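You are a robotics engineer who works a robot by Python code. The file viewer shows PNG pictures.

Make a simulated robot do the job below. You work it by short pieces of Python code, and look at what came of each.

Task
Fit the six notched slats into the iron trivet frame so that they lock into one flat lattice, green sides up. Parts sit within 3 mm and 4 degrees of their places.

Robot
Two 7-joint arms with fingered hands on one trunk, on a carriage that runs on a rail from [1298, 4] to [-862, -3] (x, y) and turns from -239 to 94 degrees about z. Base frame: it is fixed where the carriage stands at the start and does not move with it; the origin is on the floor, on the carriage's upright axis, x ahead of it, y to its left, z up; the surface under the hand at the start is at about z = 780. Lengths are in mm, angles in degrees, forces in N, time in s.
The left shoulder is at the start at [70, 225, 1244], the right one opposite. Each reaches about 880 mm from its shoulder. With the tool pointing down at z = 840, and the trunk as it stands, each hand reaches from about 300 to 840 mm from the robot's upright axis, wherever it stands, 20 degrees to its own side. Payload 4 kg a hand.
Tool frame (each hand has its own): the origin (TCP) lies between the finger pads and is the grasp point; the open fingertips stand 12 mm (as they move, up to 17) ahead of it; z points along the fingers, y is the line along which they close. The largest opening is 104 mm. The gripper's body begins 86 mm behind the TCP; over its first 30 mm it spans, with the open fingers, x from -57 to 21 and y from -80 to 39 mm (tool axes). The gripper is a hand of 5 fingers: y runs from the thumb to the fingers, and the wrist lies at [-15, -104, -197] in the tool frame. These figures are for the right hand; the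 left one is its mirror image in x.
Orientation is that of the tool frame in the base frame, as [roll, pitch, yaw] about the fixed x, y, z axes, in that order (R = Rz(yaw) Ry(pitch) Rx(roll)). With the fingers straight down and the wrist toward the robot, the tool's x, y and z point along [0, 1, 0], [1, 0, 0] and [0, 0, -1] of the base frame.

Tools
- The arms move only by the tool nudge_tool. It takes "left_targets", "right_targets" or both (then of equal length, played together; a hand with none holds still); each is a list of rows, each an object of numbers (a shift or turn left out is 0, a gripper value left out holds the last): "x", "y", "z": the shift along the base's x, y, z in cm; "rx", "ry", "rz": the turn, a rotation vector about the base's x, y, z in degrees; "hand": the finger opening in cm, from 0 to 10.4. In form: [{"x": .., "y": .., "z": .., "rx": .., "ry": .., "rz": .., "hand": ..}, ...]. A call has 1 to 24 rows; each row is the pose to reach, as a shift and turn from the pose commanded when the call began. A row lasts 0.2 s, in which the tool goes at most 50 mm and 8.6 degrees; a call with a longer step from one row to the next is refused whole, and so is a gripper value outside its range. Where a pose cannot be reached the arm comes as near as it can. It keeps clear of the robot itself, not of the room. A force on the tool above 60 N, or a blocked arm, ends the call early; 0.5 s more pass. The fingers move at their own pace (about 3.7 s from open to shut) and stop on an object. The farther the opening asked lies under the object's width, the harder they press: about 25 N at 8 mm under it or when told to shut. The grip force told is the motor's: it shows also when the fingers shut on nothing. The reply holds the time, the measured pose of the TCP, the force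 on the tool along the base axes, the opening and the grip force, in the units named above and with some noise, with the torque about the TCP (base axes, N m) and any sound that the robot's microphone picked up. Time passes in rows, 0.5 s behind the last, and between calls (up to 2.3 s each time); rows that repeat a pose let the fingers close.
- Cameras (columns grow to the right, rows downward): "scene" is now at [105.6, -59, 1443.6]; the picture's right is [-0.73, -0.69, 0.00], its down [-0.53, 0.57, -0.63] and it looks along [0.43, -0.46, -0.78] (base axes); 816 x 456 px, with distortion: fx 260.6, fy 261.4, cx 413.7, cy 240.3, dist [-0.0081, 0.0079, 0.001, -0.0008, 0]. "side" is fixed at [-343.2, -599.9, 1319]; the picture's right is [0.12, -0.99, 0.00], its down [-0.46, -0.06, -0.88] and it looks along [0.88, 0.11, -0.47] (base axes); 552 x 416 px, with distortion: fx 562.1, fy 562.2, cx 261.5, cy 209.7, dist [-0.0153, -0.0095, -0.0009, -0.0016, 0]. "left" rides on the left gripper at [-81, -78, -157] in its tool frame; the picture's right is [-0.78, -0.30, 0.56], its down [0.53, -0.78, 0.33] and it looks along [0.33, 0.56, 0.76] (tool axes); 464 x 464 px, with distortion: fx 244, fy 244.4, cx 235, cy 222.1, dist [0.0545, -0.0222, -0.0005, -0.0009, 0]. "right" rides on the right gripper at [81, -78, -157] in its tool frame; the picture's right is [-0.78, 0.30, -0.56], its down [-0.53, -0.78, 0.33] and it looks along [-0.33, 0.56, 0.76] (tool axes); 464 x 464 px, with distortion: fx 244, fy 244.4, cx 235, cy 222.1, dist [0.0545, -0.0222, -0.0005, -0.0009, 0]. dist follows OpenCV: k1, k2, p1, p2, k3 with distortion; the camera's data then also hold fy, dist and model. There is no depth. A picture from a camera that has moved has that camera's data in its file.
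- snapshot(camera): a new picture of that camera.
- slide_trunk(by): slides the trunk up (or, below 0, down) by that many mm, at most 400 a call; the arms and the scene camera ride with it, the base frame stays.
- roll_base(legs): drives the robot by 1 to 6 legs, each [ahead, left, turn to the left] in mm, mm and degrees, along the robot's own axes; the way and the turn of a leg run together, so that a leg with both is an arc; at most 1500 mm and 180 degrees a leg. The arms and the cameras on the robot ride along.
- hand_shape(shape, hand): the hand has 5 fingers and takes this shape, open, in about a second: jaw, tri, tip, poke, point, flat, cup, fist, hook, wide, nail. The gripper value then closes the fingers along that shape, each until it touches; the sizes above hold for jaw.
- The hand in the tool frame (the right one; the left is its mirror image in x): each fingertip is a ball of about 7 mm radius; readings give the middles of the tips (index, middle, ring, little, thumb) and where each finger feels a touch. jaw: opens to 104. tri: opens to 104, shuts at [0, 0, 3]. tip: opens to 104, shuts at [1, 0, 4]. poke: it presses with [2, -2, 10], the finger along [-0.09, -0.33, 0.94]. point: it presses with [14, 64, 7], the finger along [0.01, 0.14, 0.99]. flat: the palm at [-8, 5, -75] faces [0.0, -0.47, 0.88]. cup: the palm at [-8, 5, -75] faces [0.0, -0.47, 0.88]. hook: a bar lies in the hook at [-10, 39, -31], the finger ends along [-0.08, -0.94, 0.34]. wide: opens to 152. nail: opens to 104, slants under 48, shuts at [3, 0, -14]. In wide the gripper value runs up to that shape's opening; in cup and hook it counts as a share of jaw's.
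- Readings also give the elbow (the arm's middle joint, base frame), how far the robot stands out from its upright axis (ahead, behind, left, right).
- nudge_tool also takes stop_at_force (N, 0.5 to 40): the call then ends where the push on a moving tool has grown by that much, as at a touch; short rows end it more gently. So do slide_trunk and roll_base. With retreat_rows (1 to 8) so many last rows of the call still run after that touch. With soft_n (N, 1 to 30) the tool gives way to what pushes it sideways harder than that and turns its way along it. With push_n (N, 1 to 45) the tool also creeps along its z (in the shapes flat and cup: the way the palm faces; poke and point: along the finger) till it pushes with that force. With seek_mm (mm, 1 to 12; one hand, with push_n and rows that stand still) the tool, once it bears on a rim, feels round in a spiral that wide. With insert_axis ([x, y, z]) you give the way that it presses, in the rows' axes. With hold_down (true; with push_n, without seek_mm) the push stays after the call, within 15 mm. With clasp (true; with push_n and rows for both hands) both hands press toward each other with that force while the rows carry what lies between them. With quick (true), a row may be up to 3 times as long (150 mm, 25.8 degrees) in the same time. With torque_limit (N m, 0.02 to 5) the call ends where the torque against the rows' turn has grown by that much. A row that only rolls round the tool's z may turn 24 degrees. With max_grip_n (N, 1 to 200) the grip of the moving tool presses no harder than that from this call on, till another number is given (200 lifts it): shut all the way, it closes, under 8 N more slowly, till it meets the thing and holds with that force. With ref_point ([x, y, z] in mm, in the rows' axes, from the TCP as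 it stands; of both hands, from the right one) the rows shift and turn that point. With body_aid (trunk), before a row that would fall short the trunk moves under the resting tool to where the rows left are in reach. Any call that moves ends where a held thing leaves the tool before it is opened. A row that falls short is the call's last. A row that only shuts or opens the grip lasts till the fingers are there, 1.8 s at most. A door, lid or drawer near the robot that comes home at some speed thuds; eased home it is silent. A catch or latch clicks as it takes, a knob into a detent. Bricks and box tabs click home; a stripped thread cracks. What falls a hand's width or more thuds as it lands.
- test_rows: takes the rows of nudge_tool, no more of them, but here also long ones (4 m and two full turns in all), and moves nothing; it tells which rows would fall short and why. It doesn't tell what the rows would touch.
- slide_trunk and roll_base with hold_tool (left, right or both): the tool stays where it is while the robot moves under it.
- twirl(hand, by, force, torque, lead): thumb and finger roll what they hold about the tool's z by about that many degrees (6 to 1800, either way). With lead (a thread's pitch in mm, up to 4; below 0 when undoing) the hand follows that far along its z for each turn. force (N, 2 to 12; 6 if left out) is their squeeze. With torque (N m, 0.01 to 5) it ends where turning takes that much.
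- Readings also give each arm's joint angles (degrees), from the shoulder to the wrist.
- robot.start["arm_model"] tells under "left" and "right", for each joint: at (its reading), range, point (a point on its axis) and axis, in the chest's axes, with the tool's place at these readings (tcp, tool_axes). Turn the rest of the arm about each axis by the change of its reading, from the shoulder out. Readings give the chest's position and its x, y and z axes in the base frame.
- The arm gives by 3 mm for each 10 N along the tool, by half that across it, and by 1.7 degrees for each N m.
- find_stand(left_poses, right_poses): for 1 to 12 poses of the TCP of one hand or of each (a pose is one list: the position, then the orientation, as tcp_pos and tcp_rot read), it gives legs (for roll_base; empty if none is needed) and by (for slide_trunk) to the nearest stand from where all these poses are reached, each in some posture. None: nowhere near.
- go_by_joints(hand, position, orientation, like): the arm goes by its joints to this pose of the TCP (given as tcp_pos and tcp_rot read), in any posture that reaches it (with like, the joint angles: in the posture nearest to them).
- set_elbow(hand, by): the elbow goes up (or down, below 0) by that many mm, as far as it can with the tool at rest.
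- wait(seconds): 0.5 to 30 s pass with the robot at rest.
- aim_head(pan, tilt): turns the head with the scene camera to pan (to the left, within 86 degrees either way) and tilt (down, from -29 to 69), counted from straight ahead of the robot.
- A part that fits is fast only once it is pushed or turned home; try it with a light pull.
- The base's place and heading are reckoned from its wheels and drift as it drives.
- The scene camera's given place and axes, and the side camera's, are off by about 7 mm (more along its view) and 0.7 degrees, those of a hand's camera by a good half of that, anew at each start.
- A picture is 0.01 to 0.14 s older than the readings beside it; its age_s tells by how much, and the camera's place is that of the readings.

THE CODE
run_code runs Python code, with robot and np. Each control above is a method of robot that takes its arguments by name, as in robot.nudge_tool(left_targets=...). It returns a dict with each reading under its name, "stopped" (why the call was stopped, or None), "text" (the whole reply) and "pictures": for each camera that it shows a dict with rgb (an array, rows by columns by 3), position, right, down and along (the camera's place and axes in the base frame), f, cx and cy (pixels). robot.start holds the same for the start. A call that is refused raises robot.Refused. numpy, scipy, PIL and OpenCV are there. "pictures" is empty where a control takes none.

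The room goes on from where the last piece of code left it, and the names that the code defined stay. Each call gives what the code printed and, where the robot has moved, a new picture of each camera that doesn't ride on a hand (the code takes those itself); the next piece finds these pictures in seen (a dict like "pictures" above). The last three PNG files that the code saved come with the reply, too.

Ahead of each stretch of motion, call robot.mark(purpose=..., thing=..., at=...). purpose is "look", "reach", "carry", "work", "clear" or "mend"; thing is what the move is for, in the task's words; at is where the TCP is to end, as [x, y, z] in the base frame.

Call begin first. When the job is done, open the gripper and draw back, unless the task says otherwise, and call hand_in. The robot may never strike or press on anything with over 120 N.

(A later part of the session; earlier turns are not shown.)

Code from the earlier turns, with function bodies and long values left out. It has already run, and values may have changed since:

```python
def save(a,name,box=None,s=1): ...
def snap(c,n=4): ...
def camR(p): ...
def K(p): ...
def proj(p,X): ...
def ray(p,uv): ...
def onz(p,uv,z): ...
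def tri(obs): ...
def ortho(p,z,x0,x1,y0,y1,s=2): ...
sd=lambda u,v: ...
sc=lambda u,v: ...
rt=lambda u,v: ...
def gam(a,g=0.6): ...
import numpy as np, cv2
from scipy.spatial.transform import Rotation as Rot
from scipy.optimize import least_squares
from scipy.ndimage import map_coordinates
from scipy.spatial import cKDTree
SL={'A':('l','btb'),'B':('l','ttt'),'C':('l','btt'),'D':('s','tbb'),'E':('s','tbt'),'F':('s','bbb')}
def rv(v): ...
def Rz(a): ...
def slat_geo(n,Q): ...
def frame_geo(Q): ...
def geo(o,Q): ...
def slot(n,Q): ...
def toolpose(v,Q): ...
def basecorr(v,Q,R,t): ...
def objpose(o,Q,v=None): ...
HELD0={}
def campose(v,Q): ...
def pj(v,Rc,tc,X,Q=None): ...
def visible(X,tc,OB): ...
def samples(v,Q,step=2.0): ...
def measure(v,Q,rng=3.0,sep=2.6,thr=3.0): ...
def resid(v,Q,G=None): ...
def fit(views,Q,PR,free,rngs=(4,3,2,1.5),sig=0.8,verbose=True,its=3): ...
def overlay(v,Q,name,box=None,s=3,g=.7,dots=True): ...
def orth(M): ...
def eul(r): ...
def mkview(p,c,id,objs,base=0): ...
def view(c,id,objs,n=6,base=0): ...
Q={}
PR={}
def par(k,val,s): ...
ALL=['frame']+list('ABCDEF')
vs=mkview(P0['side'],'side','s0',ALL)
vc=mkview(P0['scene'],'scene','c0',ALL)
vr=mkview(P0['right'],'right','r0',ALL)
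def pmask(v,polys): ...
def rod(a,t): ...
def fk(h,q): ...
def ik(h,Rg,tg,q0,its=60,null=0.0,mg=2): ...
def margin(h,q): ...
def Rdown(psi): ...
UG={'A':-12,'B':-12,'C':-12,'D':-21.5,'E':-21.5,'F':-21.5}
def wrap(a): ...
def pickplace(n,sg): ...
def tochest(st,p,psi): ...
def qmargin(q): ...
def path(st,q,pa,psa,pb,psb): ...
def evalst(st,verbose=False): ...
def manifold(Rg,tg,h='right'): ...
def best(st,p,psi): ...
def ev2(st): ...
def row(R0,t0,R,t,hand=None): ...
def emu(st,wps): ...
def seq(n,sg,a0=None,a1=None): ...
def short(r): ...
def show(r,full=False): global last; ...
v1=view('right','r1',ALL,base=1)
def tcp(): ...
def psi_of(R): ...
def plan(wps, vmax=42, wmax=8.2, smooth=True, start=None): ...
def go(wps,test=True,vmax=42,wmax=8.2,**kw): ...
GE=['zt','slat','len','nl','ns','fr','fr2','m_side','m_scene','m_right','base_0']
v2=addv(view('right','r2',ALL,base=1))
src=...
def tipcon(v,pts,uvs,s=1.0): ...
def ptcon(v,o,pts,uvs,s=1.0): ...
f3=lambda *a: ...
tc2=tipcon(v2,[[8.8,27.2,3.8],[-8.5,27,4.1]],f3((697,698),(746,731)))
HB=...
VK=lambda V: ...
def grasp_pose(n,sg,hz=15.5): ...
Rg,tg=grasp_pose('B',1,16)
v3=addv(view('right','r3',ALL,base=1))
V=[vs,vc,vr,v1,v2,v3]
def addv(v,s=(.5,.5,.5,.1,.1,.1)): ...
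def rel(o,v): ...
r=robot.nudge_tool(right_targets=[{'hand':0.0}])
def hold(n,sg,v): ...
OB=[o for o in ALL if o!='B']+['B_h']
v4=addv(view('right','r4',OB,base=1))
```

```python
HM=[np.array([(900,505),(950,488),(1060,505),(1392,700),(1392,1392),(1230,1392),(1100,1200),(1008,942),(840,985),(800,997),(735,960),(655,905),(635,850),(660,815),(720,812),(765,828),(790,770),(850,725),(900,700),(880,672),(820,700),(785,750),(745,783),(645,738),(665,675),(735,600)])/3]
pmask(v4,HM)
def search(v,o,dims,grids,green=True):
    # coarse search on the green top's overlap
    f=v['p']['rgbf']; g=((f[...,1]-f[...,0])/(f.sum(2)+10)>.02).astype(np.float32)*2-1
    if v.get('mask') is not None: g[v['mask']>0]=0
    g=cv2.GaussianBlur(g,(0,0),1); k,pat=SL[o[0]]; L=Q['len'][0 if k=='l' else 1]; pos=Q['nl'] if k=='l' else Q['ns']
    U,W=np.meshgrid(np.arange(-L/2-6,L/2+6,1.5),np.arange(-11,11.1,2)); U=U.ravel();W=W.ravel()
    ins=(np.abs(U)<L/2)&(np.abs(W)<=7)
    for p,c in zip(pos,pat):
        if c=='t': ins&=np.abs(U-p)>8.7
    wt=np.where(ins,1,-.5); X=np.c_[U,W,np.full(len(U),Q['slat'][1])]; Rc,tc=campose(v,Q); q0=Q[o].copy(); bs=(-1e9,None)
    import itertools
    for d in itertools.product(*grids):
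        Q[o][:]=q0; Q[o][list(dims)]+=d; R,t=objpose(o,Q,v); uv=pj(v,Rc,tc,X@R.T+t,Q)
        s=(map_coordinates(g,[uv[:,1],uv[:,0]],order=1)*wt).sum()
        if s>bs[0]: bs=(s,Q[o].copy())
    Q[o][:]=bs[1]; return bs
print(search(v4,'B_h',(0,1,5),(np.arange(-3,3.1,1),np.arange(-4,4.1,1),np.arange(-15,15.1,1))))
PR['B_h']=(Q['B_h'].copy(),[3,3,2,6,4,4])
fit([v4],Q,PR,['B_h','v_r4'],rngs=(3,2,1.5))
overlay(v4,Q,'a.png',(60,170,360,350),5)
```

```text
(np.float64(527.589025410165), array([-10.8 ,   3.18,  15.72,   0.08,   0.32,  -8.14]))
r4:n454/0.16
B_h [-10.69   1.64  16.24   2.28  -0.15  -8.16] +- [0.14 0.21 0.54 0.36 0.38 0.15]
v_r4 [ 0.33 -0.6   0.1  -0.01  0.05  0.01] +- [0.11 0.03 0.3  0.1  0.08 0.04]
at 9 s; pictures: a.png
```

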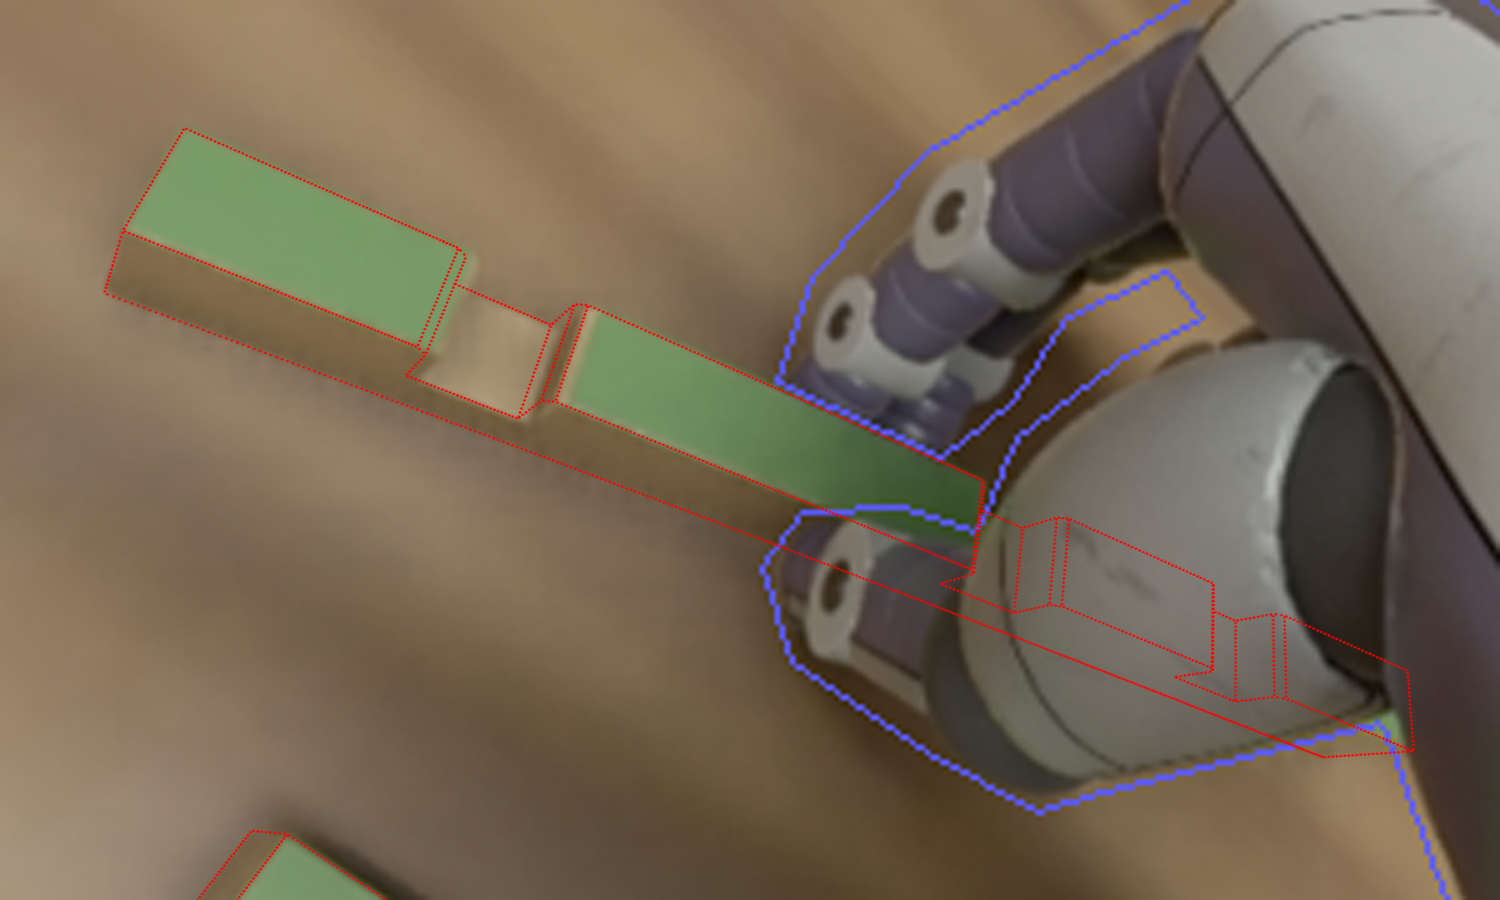

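```python
FR='frame'
def slotpose(n):
    Rf,tf=objpose(FR,Q); x,y,a=slot(n,Q); return Rf@Rz(a),tf+Rf@[x,y,Q['fr2'][1]]
def place_pose(n,dz):
    Rs,ts=slotpose(n); o=n+'_h'; Rr=rv(Q[o][3:])@HELD0[o]; Rt=Rs@Rr.T; return Rt,ts+[0,0,dz]-Rt@Q[o][:3]
R0,t0=tcp(); Rp,tp=place_pose('B',20); print(tp,psi_of(Rp))
r=go([(R0,t0+[0,0,55],None),(Rdown(5),(t0+tp)/2+[0,0,65],None),(Rp,tp+[0,0,25],None),(Rp,tp,None)])
v5=addv(view('right','r5',OB,base=1)); pmask(v5,HM); overlay(v5,Q,'a.png',None,3)
```

```text
[ 519.15 -429.9   820.04] 74.7382286569986
stopped: None time_s=14.0 tcp_pos=[520.4, -430.0, 818.6] tcp_rot=[177.6, -0.5, 164.9] contact_force=[-0.3, 0.1, -0.3] torque=[0.04, 0.01, -0.03] grip_width=3.1 grip_force=24.9 joint angles=[31.4, 90.2, -75.0, 97.2, 139.7, -43.9, -106.0]
    {'right_fingertips': [[9.7, 7.7, 4.7], [-9.8, 10.3, 3.3], [-25.4, -4.0, -65.7], [-36.8, -4.6, -70.7], [-0.9, -13.4, 3.1]], 'right_touch': [[10.4, 4.5, 4.6], [-10.3, 7.0, 2.9], None, None, [0.3, -9.2, 3.4]], "right joints allow a turn about the tool's z of": [70.0, -130.0]}
   pose err [ 0.47 -2.86 -0.81] [-0.06  0.08  0.09]
at 14 s; pictures: scene, side, a.png
```

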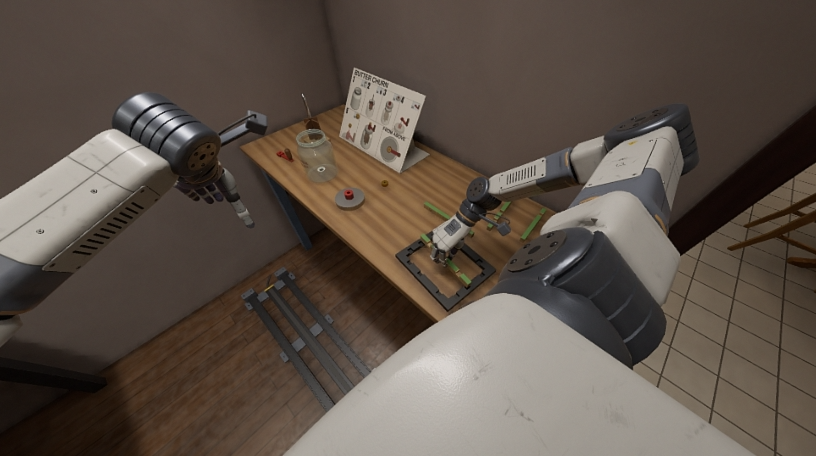

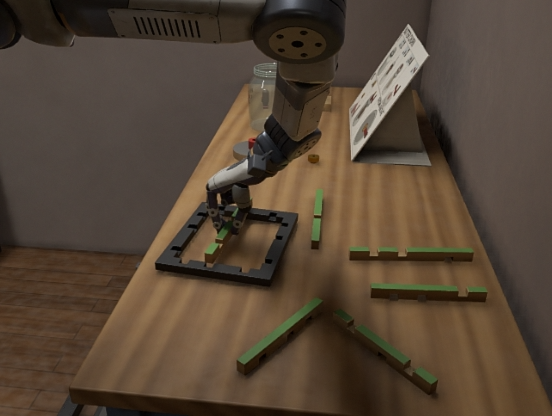

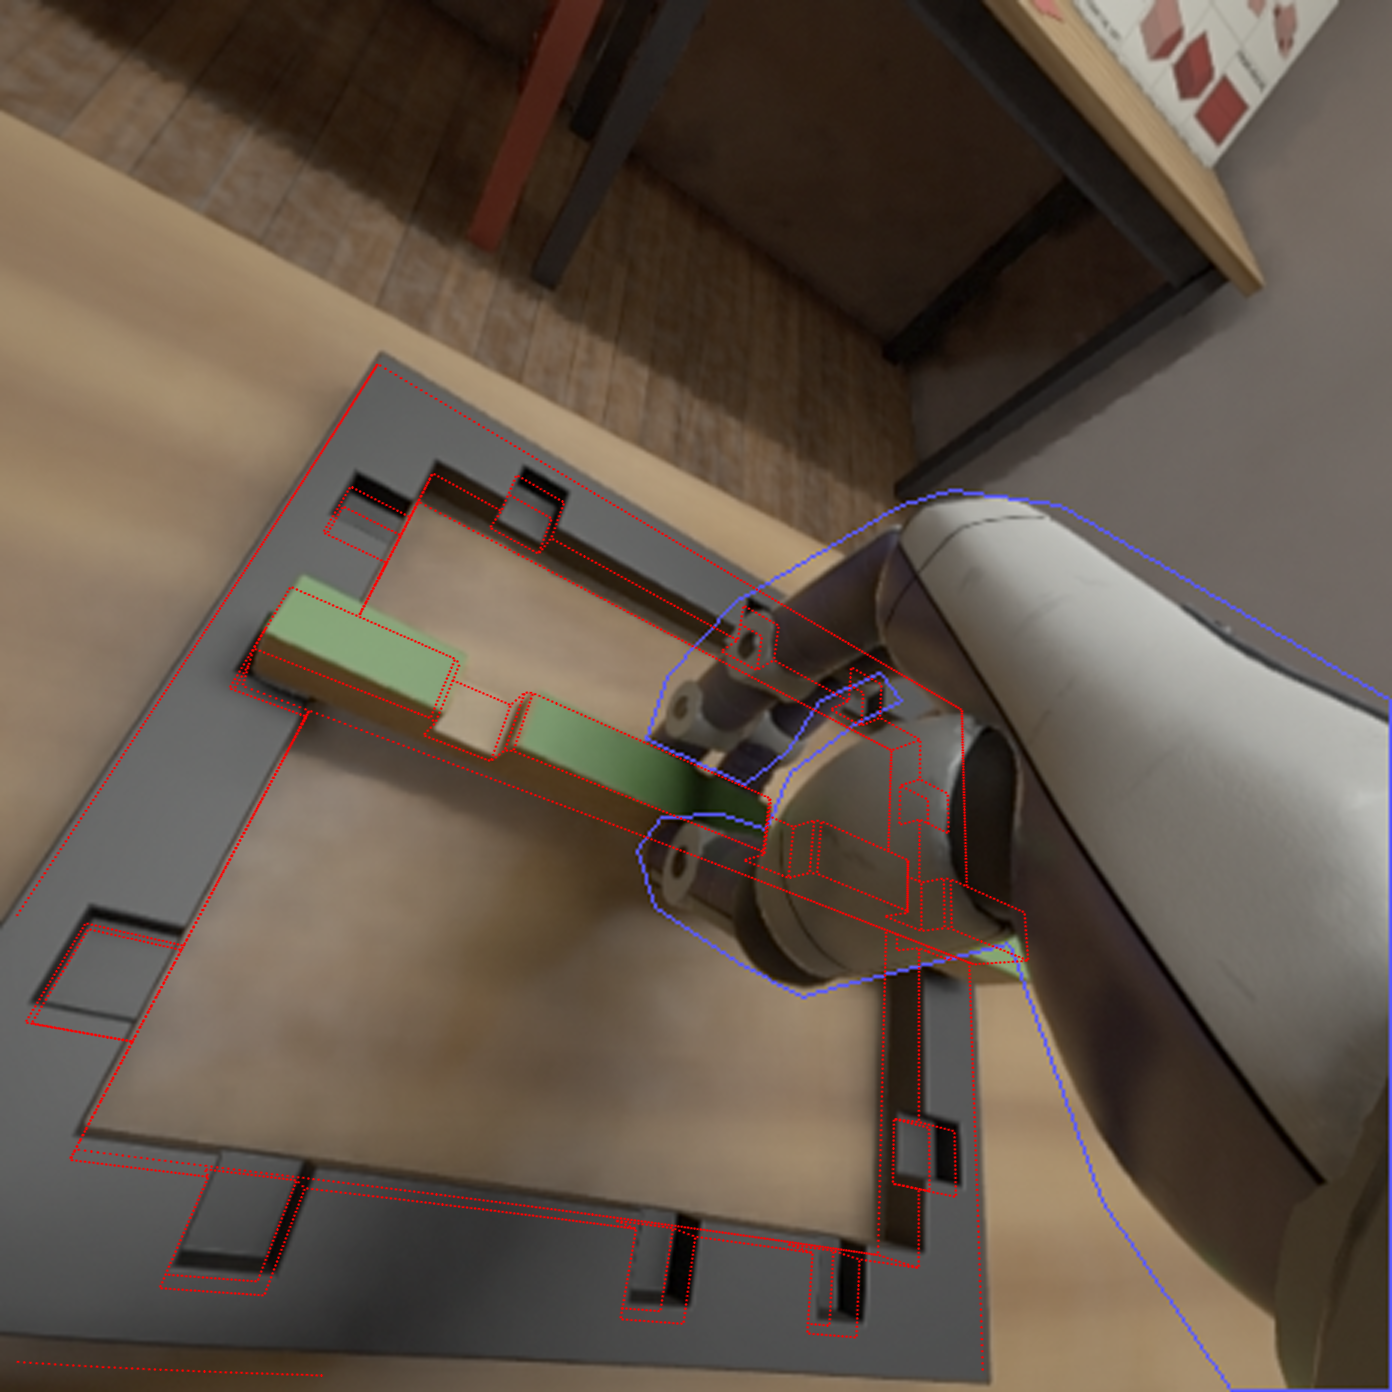

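```python
print(v5['tt'],tcp()[1],last['right_tcp_pos'],last['chest position'],last['robot x, y, heading'],last['chest axes'])
print(last['text'])
print({c:(p['position'],p['age_s']) for c,p in last['pictures'].items()})
print({c:(p['position'],p['age_s']) for c,p in seen.items()})
for v in (vr,v1,v2,v3,v4,v5): print(v['id'],v['tt'],Rot.from_matrix(v['Rt']).as_euler('xyz',degrees=True))
R,t,_,_=fk('right',last['right_joint angles']); print(Rz(.2)@t+last['chest position'])
```

```text
[ 519.62 -432.76  819.23] [ 519.62 -432.76  819.23] [520.4, -430.0, 818.6] [187.7, 1.1, 1245.1] [186.0, 1.3, 0.1] [[1.0, 0.0056, -0.0001], [-0.0056, 1.0, 0.0001], [0.0001, -0.0001, 1.0]]
time_s: 14.0
left_tcp_pos: [802.0, -78.2, 1094.0]
left_tcp_rot: [-179.9, 0.0, 90.2]
left_contact_force: [-0.7, 0.5, -0.2]
left_torque: [-0.01, 0.0, 0.01]
left_grip_width: 103.6
left_grip_force: 0.1
left_shape: jaw
left_fingertips: [[-5.4, 57.7, 3.0], [10.8, 58.5, 4.1], [28.1, 61.0, 0.1], [42.7, 57.0, -19.0], [-0.3, -59.3, 2.6]]
left_joint angles: [85.8, 4.3, -76.4, 80.8, 48.0, -91.3, 70.9]
left_elbow: [594.4, 233.6, 1224.0]
right_tcp_pos: [520.4, -430.0, 818.6]
right_tcp_rot: [177.6, -0.5, 164.9]
right_contact_force: [-0.3, 0.1, -0.3]
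right_torque: [0.04, 0.01, -0.03]
right_grip_width: 3.1
right_grip_force: 24.9
right_shape: tri
right_fingertips: [[9.7, 7.7, 4.7], [-9.8, 10.3, 3.3], [-25.4, -4.0, -65.7], [-36.8, -4.6, -70.7], [-0.9, -13.4, 3.1]]
right_touch: [[10.4, 4.5, 4.6], [-10.3, 7.0, 2.9], -, -, [0.3, -9.2, 3.4]]
right_joint angles: [31.4, 90.2, -75.0, 97.2, 139.7, -43.9, -106.0]
right_elbow: [276.5, -563.3, 1232.2]
right joints allow a turn about the tool's z of: [70.0, -130.0]
trunk travel left (down, up): [-739.0, 201.0]
robot x, y, heading: [186.0, 1.3, 0.1]
stands out: [1331.0, 1270.0, 298.0, 627.0]
chest position: [187.7, 1.1, 1245.1]
chest axes: [[1.0, 0.0056, -0.0001], [-0.0056, 1.0, 0.0001], [0.0001, -0.0001, 1.0]]
head pan, tilt: [-46.7, 51.2]
{}
{'scene': (array([ 293.9,  -58.1, 1443.9]), 0.032), 'side': (array([-343.2, -599.9, 1319. ]), 0.116)}
r0 [ 337.3 -464.6 1056.1] [180.   0.  90.]
r1 [ 527.29 -464.42 1056.5 ] [-179.94    0.05   90.24]
r2 [ 704.61 -667.28  852.67] [-179.87   -0.18    9.85]
r3 [ 705.69 -669.34  794.15] [179.92   0.31   9.92]
r4 [ 705.26 -669.04  794.38] [179.88   0.29   9.91]
r5 [ 519.62 -432.76  819.23] [177.82  -0.38 164.84]
[ 518.56 -430.82  818.93]
at 14 s; pictures: none, as the robot has not moved
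```

```python
new_measure=r'''
def measure(v,Q,rng=3.0,sep=2.4,thr=3.0):
    S=samples(v,Q,1.5); Dn=samples(v,Q,0.7)
    if 'ycc' not in v:
        f=v['p']['rgbf']; Y=f@np.array([.299,.587,.114]); v['ycc']=[Y,(f[...,0]-Y)*.713,(f[...,2]-Y)*.564]
    if 'spl' not in v:
        from scipy.ndimage import spline_filter
        f=v['p']['rgbf']; v['spl']=[spline_filter(c.astype(float),3) for c in v['ycc']+[f[...,1]-f[...,0]]]
    def isgreen(S):
        g=np.zeros(len(S),bool)
        for oi,o in enumerate(v['objs']):
            if o.startswith('frame'): continue
            E=geo(o,Q)[0]; ge=(np.abs(E[:,:,2]-Q['slat'][1])<1e-6).all(1); k=S[:,0]==oi; g[k]=ge[S[k,1].astype(int)]
        return g
    ok=S[:,7]>1.2
    if v.get('mask') is not None: ok&=v['mask'][S[:,4].round().astype(int),S[:,3].round().astype(int)]==0
    S=S[ok]; N=np.c_[-S[:,6],S[:,5]]; gS=isgreen(S); gD=isgreen(Dn)
    tr=cKDTree(Dn[:,3:5]); near=np.full(len(S),99.); nearg=np.full(len(S),99.)
    for i,l in enumerate(tr.query_ball_point(S[:,3:5],9)):
        d=Dn[l]; e=d[:,3:5]-S[i,3:5]; k=(np.abs(e@S[i,5:7])<1.0)&((d[:,0]!=S[i,0])|(d[:,1]!=S[i,1])); a=np.abs(e@N[i])
        if k.any(): near[i]=a[k].min()
        k&=gD[l]
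        if k.any(): nearg[i]=a[k].min()
    chroma=gS&(near<=3.2)&(nearg>5)&(S[:,7]>2)
    ok=(near>sep)|chroma; near=np.where(chroma,nearg,near); S=S[ok];N=N[ok];near=near[ok];chroma=chroma[ok]
    ts=np.arange(-rng-.75,rng+.76,.25); Gs=[]
    for ch in v['spl']:
        pr=0
        for o in(-.7,0,.7):
            P=S[:,None,3:5]+N[:,None]*ts[None,:,None]+S[:,None,5:7]*o
            pr=pr+map_coordinates(ch,[P[...,1],P[...,0]],order=3,mode='mirror',prefilter=False)/3
        Gs.append(pr[:,4:]-pr[:,:-4])
    G=np.where(chroma[:,None],np.abs(Gs[3]),np.sqrt(Gs[0]**2+(1.5*Gs[1])**2+Gs[2]**2)); tt=ts[2:-2]
    pk=(G[:,1:-1]>G[:,:-2])&(G[:,1:-1]>=G[:,2:])&(G[:,1:-1]>thr)
    sc=np.where(pk,np.minimum(G[:,1:-1],25)*np.exp(-.5*(tt[1:-1][None]/np.minimum(rng*.8,near*.45)[:,None])**2),0)
    j=sc.argmax(1)+1; i=np.arange(len(S)); ok=(sc.max(1)>0)
    den=G[i,j-1]-2*G[i,j]+G[i,j+1]; off=tt[j]+.125*(G[i,j-1]-G[i,j+1])/np.where(np.abs(den)<1e-9,-1,den)
    # drop ringing lobes beside a much stronger edge
    ok&=G[i,j]>.35*np.where(np.abs(tt[None]-off[:,None])<2.2,G,0).max(1)
    wgt=np.clip(G[i,j]/15,.3,1)*np.where(chroma,.5,1)
    return dict(oi=S[ok,0].astype(int),ei=S[ok,1].astype(int),s=S[ok,2],uv=(S[:,3:5]+N*off[:,None])[ok],N=N[ok],w=wgt[ok])
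'''
src=src[:src.index('def measure(')]+new_measure+src[src.index('def resid('):]; open('vm.py','w').write(src); exec(src)
def ptcon(v,o,pts,uvs,s=1.0):
    def fn(Q):
        R,t=objpose(o,Q,v); return ((pj(v,*campose(v,Q),np.array(pts)@R.T+t,Q)-np.array(uvs))/s).ravel()
    fn.keys=['m_right',o,'zt','v_'+v['id']]; return fn
a,b,ia,ib=Q['fr'][:4]; hf=Q['fr2'][0]
fn=ptcon(v5,'frame',[[-a,b,hf],[a,-b,hf],[-ia,-ib,hf],[-ia,ib,hf],[ia,-ib,hf]],f3((380,351),(990,1384),(74,1136),(436,460),(924,1251)))
def f(x): Q['v_r5'][:]=x; return np.r_[fn(Q),x[3:]/.2]
Q['v_r5'][:]=least_squares(f,np.zeros(6)).x; print(Q['v_r5'],fn(Q))
search(v5,'B_h',(0,1,5),(np.arange(-3,3.1,.5),np.arange(-4,4.1,.5),np.arange(-5,5.1,.5))); PR['B_h']=(Q['B_h'].copy(),[3,3,2,6,4,4])
PR['v_r5']=(np.zeros(6),[3,3,3,.3,.3,.3])
fit([v5],Q,PR,['B_h','v_r5'],rngs=(3,2,1.5))
V=[vs,vc,vr,v1,v2,v3,v5]
for k in VK(V): PR[k]=(np.zeros(6),[1,1,1,.12,.12,.12])
fit(V,Q,PR,GE+ALL+VK(V)+['B_h'],rngs=(3,3,2,2,1.5)); print(tc2(Q))
overlay(v5,Q,'a.png',(0,100,350,464),4.2); overlay(v5,Q,'b.png',(60,140,220,270),9,dots=False); overlay(v5,Q,'c.png',(0,280,140,440),8,dots=False)
```

```text
[ 0.43 -3.27 -2.17  0.08  0.07 -0.03] [ 0.03 -0.4  -0.4  -0.27  0.44  0.13 -0.19 -0.37 -0.18  0.8 ]
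r5:n1475/0.23
B_h [-11.48  -0.38  15.36   4.18   0.23  -5.9 ] +- [0.12 0.21 0.39 0.49 0.24 0.11]
v_r5 [ 0.66 -3.51 -2.58  0.33  0.06 -0.01] +- [0.05 0.05 0.05 0.05 0.05 0.02]
s0:n1426/0.21 c0:n309/0.12 r0:n958/0.15 r1:n1016/0.16 r2:n763/0.18 r3:n698/0.15 r5:n1572/0.16
zt [780.94] +- [1.08]
slat [13.94 19.01 14.27  1.33  1.22] +- [0.05 0.11 0.21 0.13 0.36]
len [216.05 179.26] +- [0.63 0.71]
nl [-66.34  15.83  66.23] +- [0.19 0.14 0.23]
ns [-52.35   9.48  53.09] +- [0.17 0.3  0.2 ]
fr [118.41 100.37  94.57  76.55 109.32  91.06] +- [0.31 0.27 0.26 0.21 0.34 0.25]
fr2 [14.39  4.48 15.55] +- [0.13 0.17 0.1 ]
m_side [-0.59  5.38  1.49  0.26  0.01 -0.68] +- [2.34 1.26 2.79 0.05 0.13 0.08]
m_scene [ -0.61   0.83 -16.31  -0.05   0.01  -0.1 ] +- [3.23 2.83 3.65 0.17 0.21 0.16]
m_right [ 0.63  2.35 12.01 -0.25 -0.06 -0.03] +- [0.56 0.58 1.15 0.1  0.09 0.12]
base_0 [-1.07 -0.52  0.06  0.    0.    0.06] +- [1.17 0.83 0.29 0.03 0.03 0.11]
frame [ 527.8  -438.87   -7.03] +- [0.7  0.63 0.15]
A [ 635.41 -589.1   179.98] +- [0.61 0.61 0.15]
B [ 694.77 -670.77 -169.84] +- [0.69 0.72 0.16]
C [ 519.28 -757.48   96.68] +- [0.75 0.78 0.2 ]
D [ 406.62 -772.02   93.91] +- [0.87 0.99 0.21]
E [ 264.64 -691.52 -136.26] +- [1.03 0.96 0.18]
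F [ 277.83 -554.99  -32.71] +- [1.03 0.86 0.18]
v_r0 [-0.23 -0.62  0.6  -0.    0.02 -0.01] +- [0.91 0.82 0.69 0.09 0.09 0.1 ]
v_r1 [ 0.69  1.3  -0.66  0.   -0.   -0.05] +- [0.69 0.63 0.62 0.09 0.09 0.07]
v_r2 [-0.6   0.56  0.75  0.02  0.03  0.01] +- [0.66 0.65 0.53 0.1  0.09 0.07]
v_r3 [-0.01 -0.55  1.18 -0.02  0.05  0.  ] +- [0.66 0.66 0.56 0.1  0.08 0.07]
v_r5 [ 0.34 -0.8  -1.83  0.03  0.06  0.05] +- [0.74 0.84 0.53 0.09 0.08 0.07]
B_h [-11.06  -0.74  15.58   3.45  -0.51  -5.6 ] +- [0.5  0.56 0.99 0.43 0.24 0.18]
[-0.06 -0.22 -0.09  0.17]
at 14 s; pictures: a.png, b.png, c.png
```

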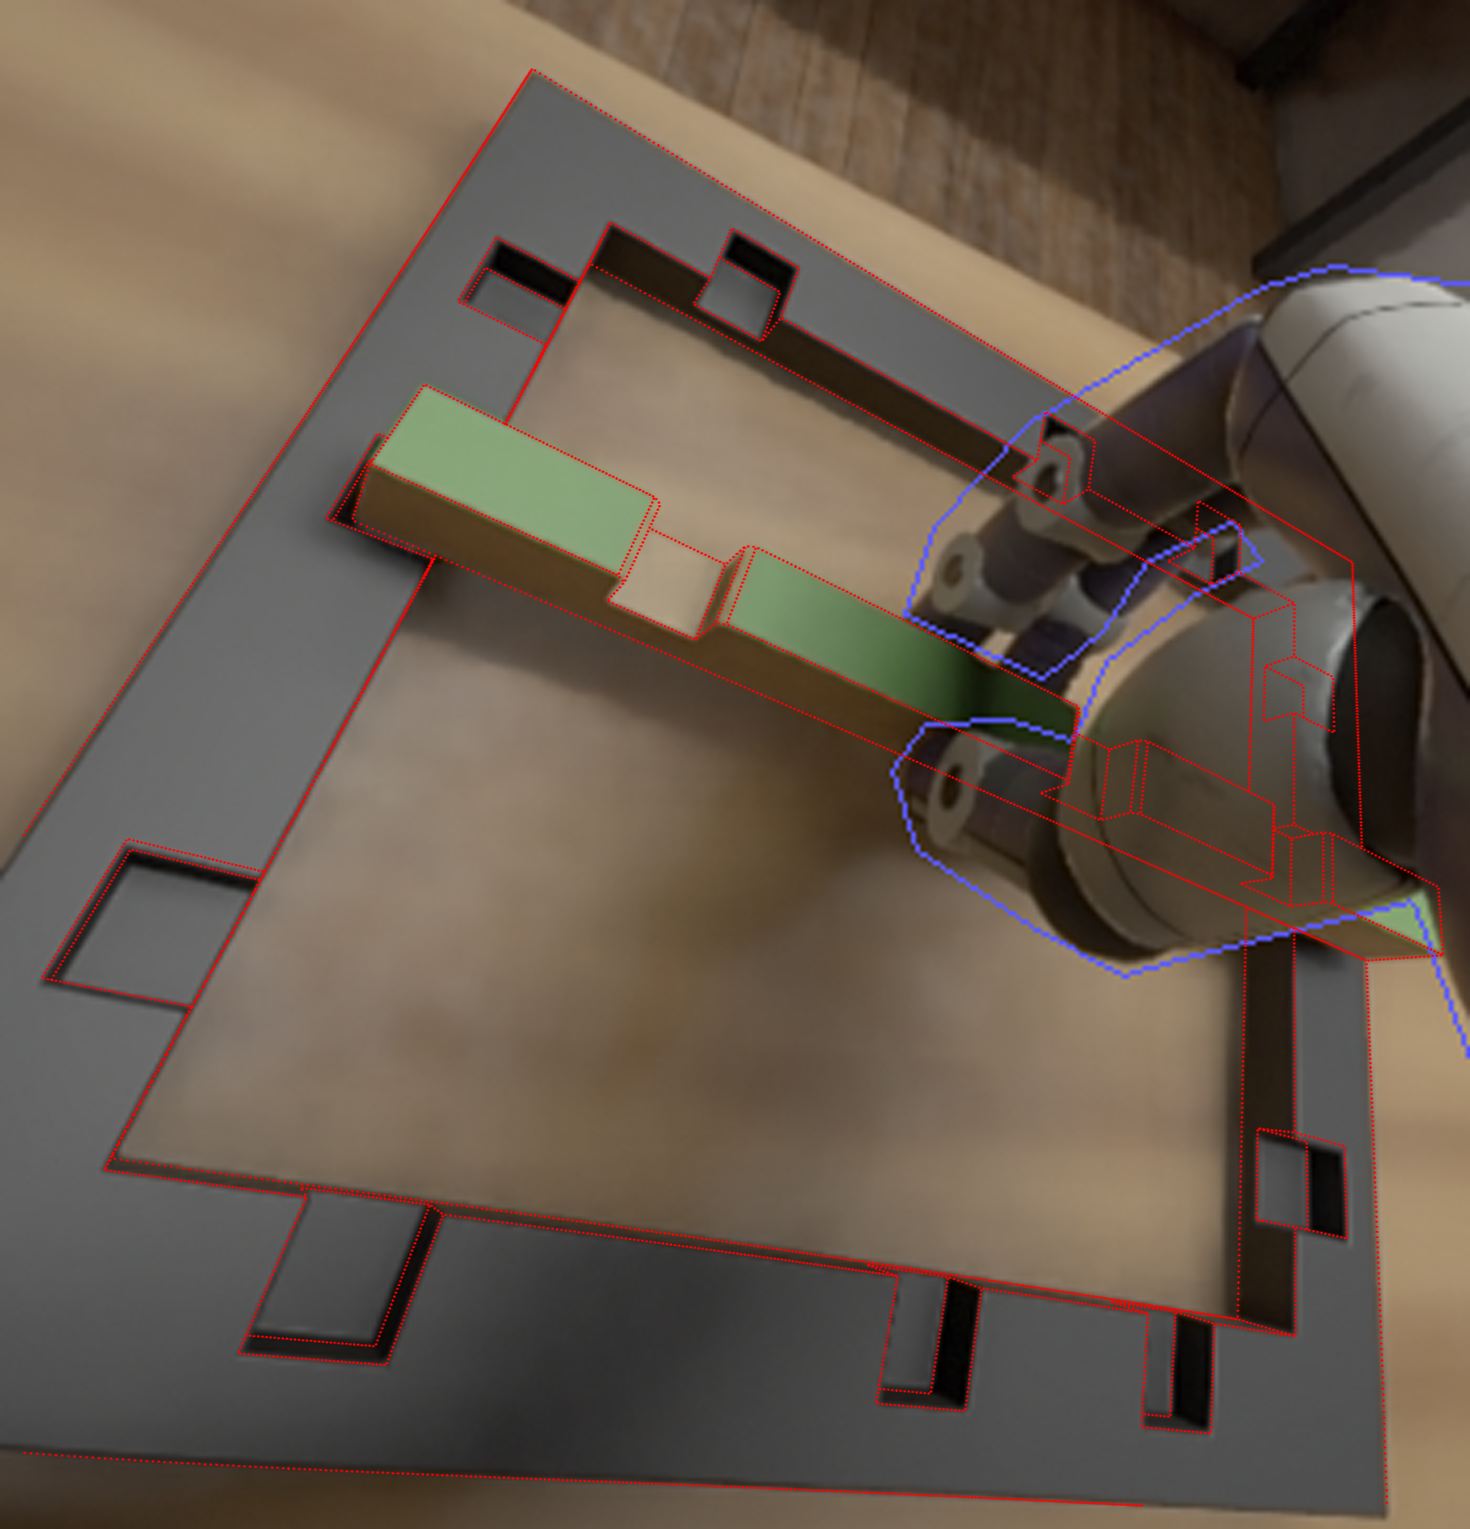

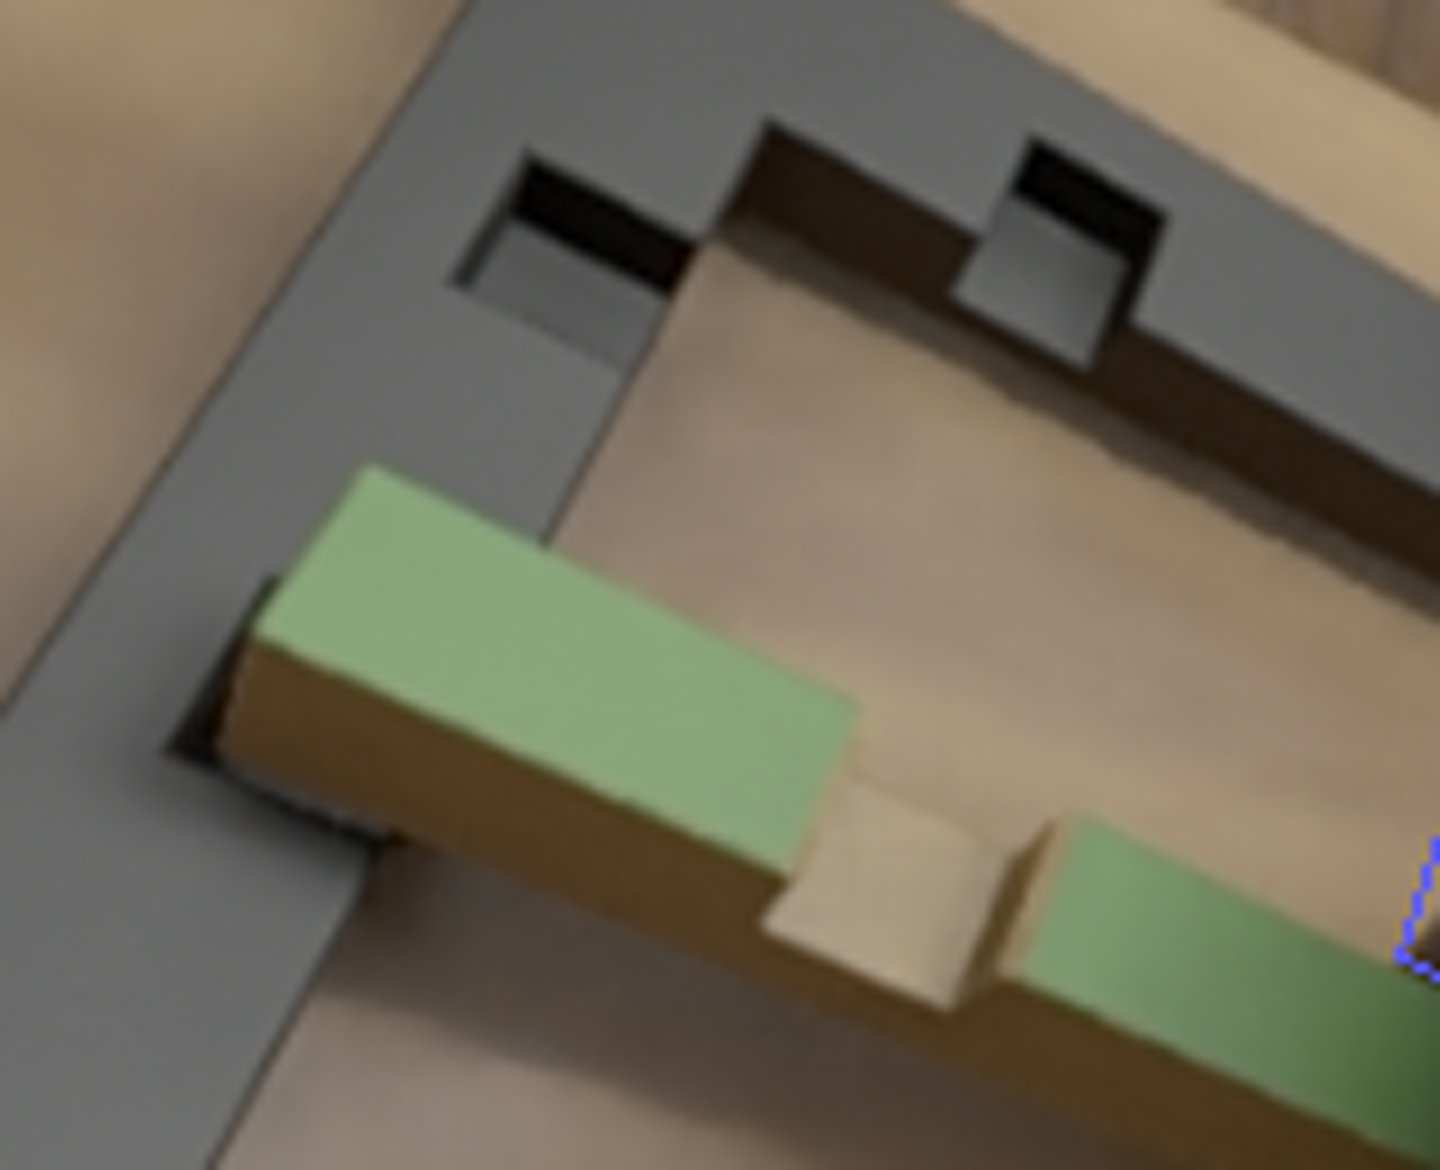

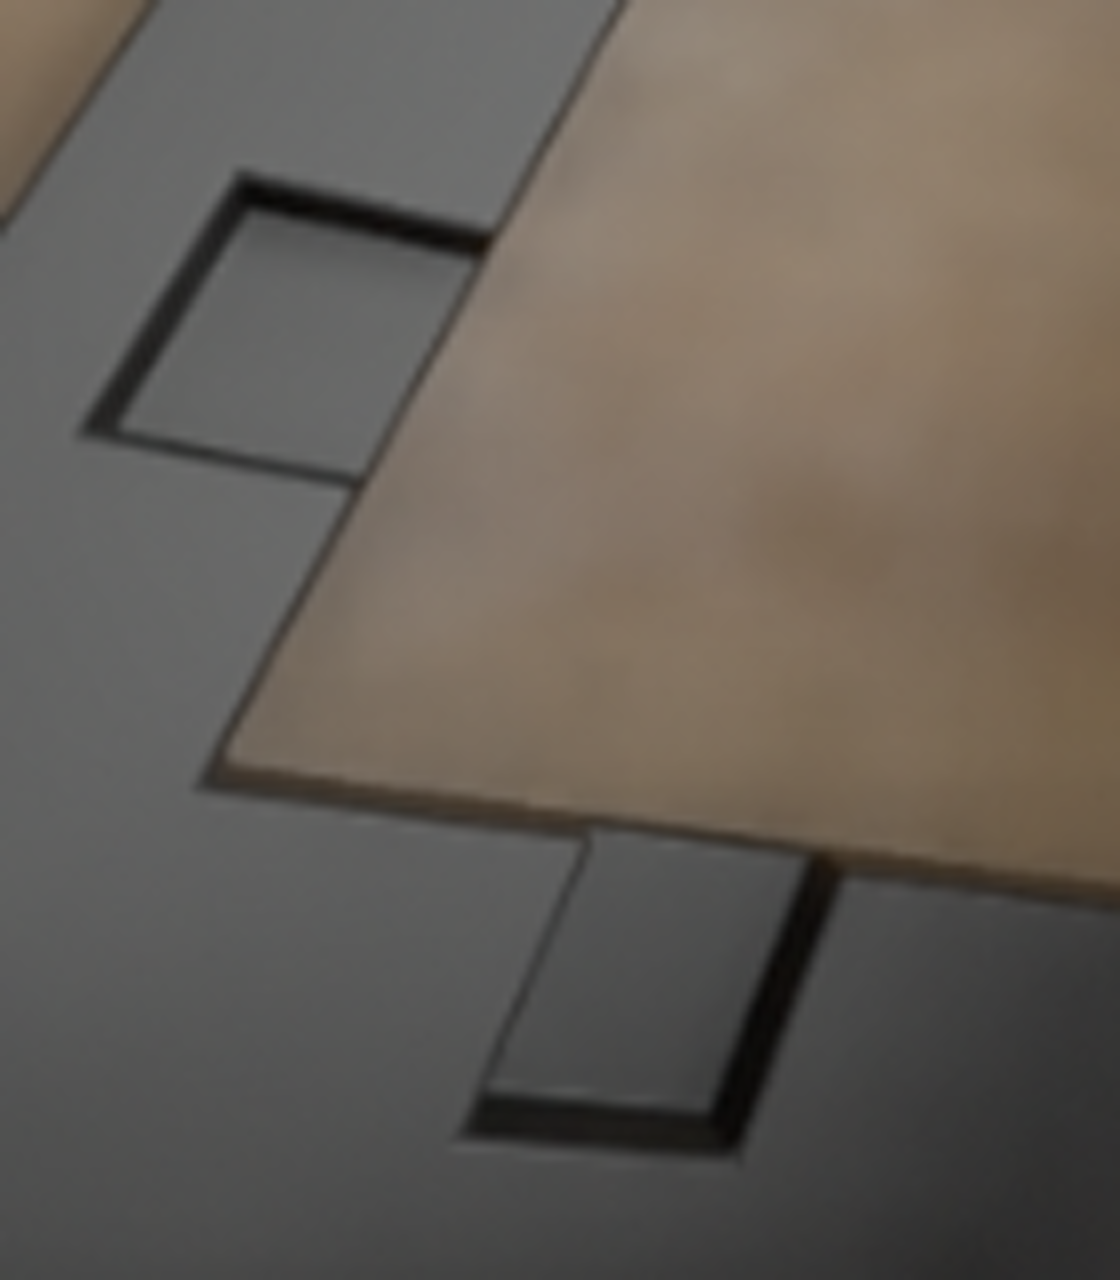

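```python
src=src.replace("hf,hp,pw=Q['fr2'];","hf,hp,pw,c=Q['fr2'];")
old=src[src.index("            bx((-oh,inn,0),(oh,out,hp));"):src.index("    return np.array(E,float),np.array(B,float)\ndef geo")]
new='''            bx((-oh,inn,0),(oh,out,hp)); bx((-oh,pk,0),(oh,out,hf-1.5*c)); bx((-oh,pk+c,0),(oh,out,hf))
            u0=-half
            for p in ps:
                l,r=p-pw/2,p+pw/2
                E.append([f(u0,inn,hf),f(l-c,inn,hf)]); bx((u0 if u0>-half else -oh,inn,0),(l-c,out,hf)); bx((u0-c if u0>-half else -oh,inn,0),(l,out,hf-1.5*c)); u0=r+c
                for z,k in ((hf,c),(hp,0)): E+=[[f(l-k,inn,z),f(l-k,pk+k,z)],[f(l-k,pk+k,z),f(r+k,pk+k,z)],[f(r+k,pk+k,z),f(r+k,inn,z)]]
                E+=[[f(l,inn,hp),f(r,inn,hp)],[f(l,inn,hp),f(l,inn,hf-1.5*c)],[f(r,inn,hp),f(r,inn,hf-1.5*c)]]
            E.append([f(u0,inn,hf),f(half,inn,hf)]); bx((u0,inn,0),(oh,out,hf)); bx((u0-c,inn,0),(oh,out,hf-1.5*c))
'''
src=src.replace(old,new); open('vm.py','w').write(src); exec(src)
par('fr2',[14.4,4.8,14.5,1.2],[2,2,1,.5]); Q['fr'][4:]-=.8
fit(V,Q,PR,GE+ALL+VK(V)+['B_h'],rngs=(2,2,1.5,1.5),verbose=GE+VK(V)+['frame','B_h'])
def handmask(v,vh):
    # mask the hand and forearm in a fixed camera's picture
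    R,t=toolpose(vh,Q); Rc,tc=campose(v,Q); m=np.zeros(v['p']['rgb'].shape[:2],np.uint8)
    segs=[([9,12,3],[9,38,-35],12),([9,38,-35],[9,30,-85],14),([-9,12,3],[-9,38,-35],12),([-9,38,-35],[-9,30,-85],14),([0,-14,3],[0,-32,-25],13),([0,-32,-25],[5,-30,-85],20),([-28,15,-35],[-40,15,-45],20),([-28,15,-35],[-30,10,-90],22),([-15,0,-90],[-15,-104,-197],50)]
    for a,b,rad in segs:
        for s in np.linspace(0,1,12):
            X=R@(np.array(a)*(1-s)+np.array(b)*s)+t; uv=pj(v,Rc,tc,X[None],Q)[0]; cv2.circle(m,(int(round(uv[0])),int(round(uv[1]))),int(np.ceil(rad*v['p']['f']/((X-tc)@Rc[:,2]))),1,-1)
    v['mask']=m
def sideview(vh,n=6):
    v=view('side',vh['id']+'s',vh['objs'],n,base=1); v['tv']=vh; handmask(v,vh); return v
src=src.replace("def toolpose(v,Q):\n","def toolpose(v,Q):\n    v=v.get('tv',v)\n").replace("'v_'+v['id'],'base_%s'%v.get('base'))): continue","'v_'+v['id'],'v_'+v.get('tv',v)['id'],'base_%s'%v.get('base'))): continue"); open('vm.py','w').write(src); exec(src)
def offs(n,v):
    Rs,ts=slotpose(n); Ro,to=objpose(n+'_h',Q,v); L=Q['len'][0 if n in 'ABC' else 1]
    d=Rs.T@(to-ts); a=np.degrees(Rot.from_matrix(Rs.T@Ro).as_rotvec())
    print('slat-slot: along,across,up',d,'roll,pitch,yaw',a,'ends',*[Rs.T@(to+Ro@[u,0,0]-ts)-[u,0,0] for u in(-L/2,L/2)]); return d,a
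offs('B',v5)
v6=addv(view('right','r6',OB,base=1),[2,2,2,.2,.2,.2]); pmask(v6,HM); Q['v_r6'][:]=Q['v_r5']; s6=sideview(v6)
fit([v6],Q,PR,['B_h','v_r6'],rngs=(2,1.5)); offs('B',v6)
fit([v6,s6],Q,PR,['B_h','v_r6'],rngs=(2,1.5)); offs('B',v6)
overlay(v6,Q,'a.png',(0,100,350,464),4); overlay(s6,Q,'b.png',(145,170,330,295),8)
```

```text
s0:n1447/0.21 c0:n309/0.12 r0:n950/0.16 r1:n1041/0.15 r2:n761/0.18 r3:n694/0.16 r5:n1659/0.14
zt [781.04] +- [1.08]
slat [13.94 19.   14.27  1.34  1.21] +- [0.05 0.11 0.21 0.13 0.34]
len [216.14 179.21] +- [0.63 0.71]
nl [-66.39  15.85  66.2 ] +- [0.19 0.13 0.22]
ns [-53.1    9.53  53.14] +- [0.16 0.35 0.2 ]
fr [118.49 100.37  94.64  76.57 108.36  90.24] +- [0.31 0.27 0.26 0.21 0.29 0.25]
fr2 [14.38  5.59 13.81  0.87] +- [0.13 0.21 0.14 0.06]
m_side [-0.88  5.77  1.33  0.29  0.03 -0.7 ] +- [2.34 1.25 2.78 0.05 0.13 0.08]
m_scene [ -0.5    0.92 -16.49  -0.04  -0.    -0.11] +- [3.23 2.82 3.65 0.17 0.21 0.16]
m_right [ 0.53  2.27 11.89 -0.25 -0.04 -0.05] +- [0.56 0.58 1.15 0.1  0.09 0.12]
base_0 [-1.29 -0.53  0.06  0.    0.    0.05] +- [1.17 0.83 0.29 0.03 0.03 0.11]
frame [ 527.66 -438.88   -7.03] +- [0.7  0.63 0.15]
v_r0 [-0.28 -0.62  0.59  0.    0.   -0.01] +- [0.91 0.82 0.69 0.09 0.09 0.1 ]
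v_r1 [ 0.82  1.33 -0.74 -0.01  0.02 -0.04] +- [0.69 0.62 0.62 0.09 0.09 0.07]
v_r2 [-0.57  0.53  0.78  0.03  0.02  0.01] +- [0.66 0.65 0.53 0.1  0.09 0.07]
v_r3 [ 0.01 -0.58  1.21 -0.02  0.04  0.  ] +- [0.66 0.66 0.56 0.1  0.08 0.07]
v_r5 [ 0.23 -0.79 -1.78  0.03  0.06  0.04] +- [0.74 0.84 0.53 0.08 0.08 0.07]
B_h [-11.02  -0.73  15.52   3.43  -0.54  -5.6 ] +- [0.51 0.56 1.   0.43 0.25 0.18]
slat-slot: along,across,up [ 2.37 -6.86 15.19] roll,pitch,yaw [-1.23 -0.11 -2.5 ] ends [ 2.47 -2.14 14.94] [  2.26 -11.57  15.44]
r6:n1659/0.14
B_h [-11.02  -0.73  15.52   3.44  -0.53  -5.6 ] +- [0.11 0.18 0.35 0.42 0.23 0.1 ]
v_r6 [ 0.24 -0.79 -1.78  0.03  0.07  0.04] +- [0.03 0.04 0.04 0.04 0.04 0.02]
slat-slot: along,across,up [ 2.37 -6.85 15.18] roll,pitch,yaw [-1.24 -0.1  -2.5 ] ends [ 2.47 -2.15 14.94] [  2.27 -11.56  15.42]
r6:n1660/0.15 r6s:n1326/0.22
B_h [-11.02  -0.72  15.5    3.38  -0.55  -5.59] +- [0.1  0.17 0.33 0.41 0.21 0.09]
v_r6 [ 0.24 -0.78 -1.78  0.02  0.08  0.03] +- [0.03 0.04 0.04 0.04 0.04 0.02]
slat-slot: along,across,up [ 2.37 -6.84 15.2 ] roll,pitch,yaw [-1.19 -0.11 -2.51] ends [ 2.48 -2.11 14.95] [  2.27 -11.57  15.46]
at 14 s; pictures: a.png, b.png
```

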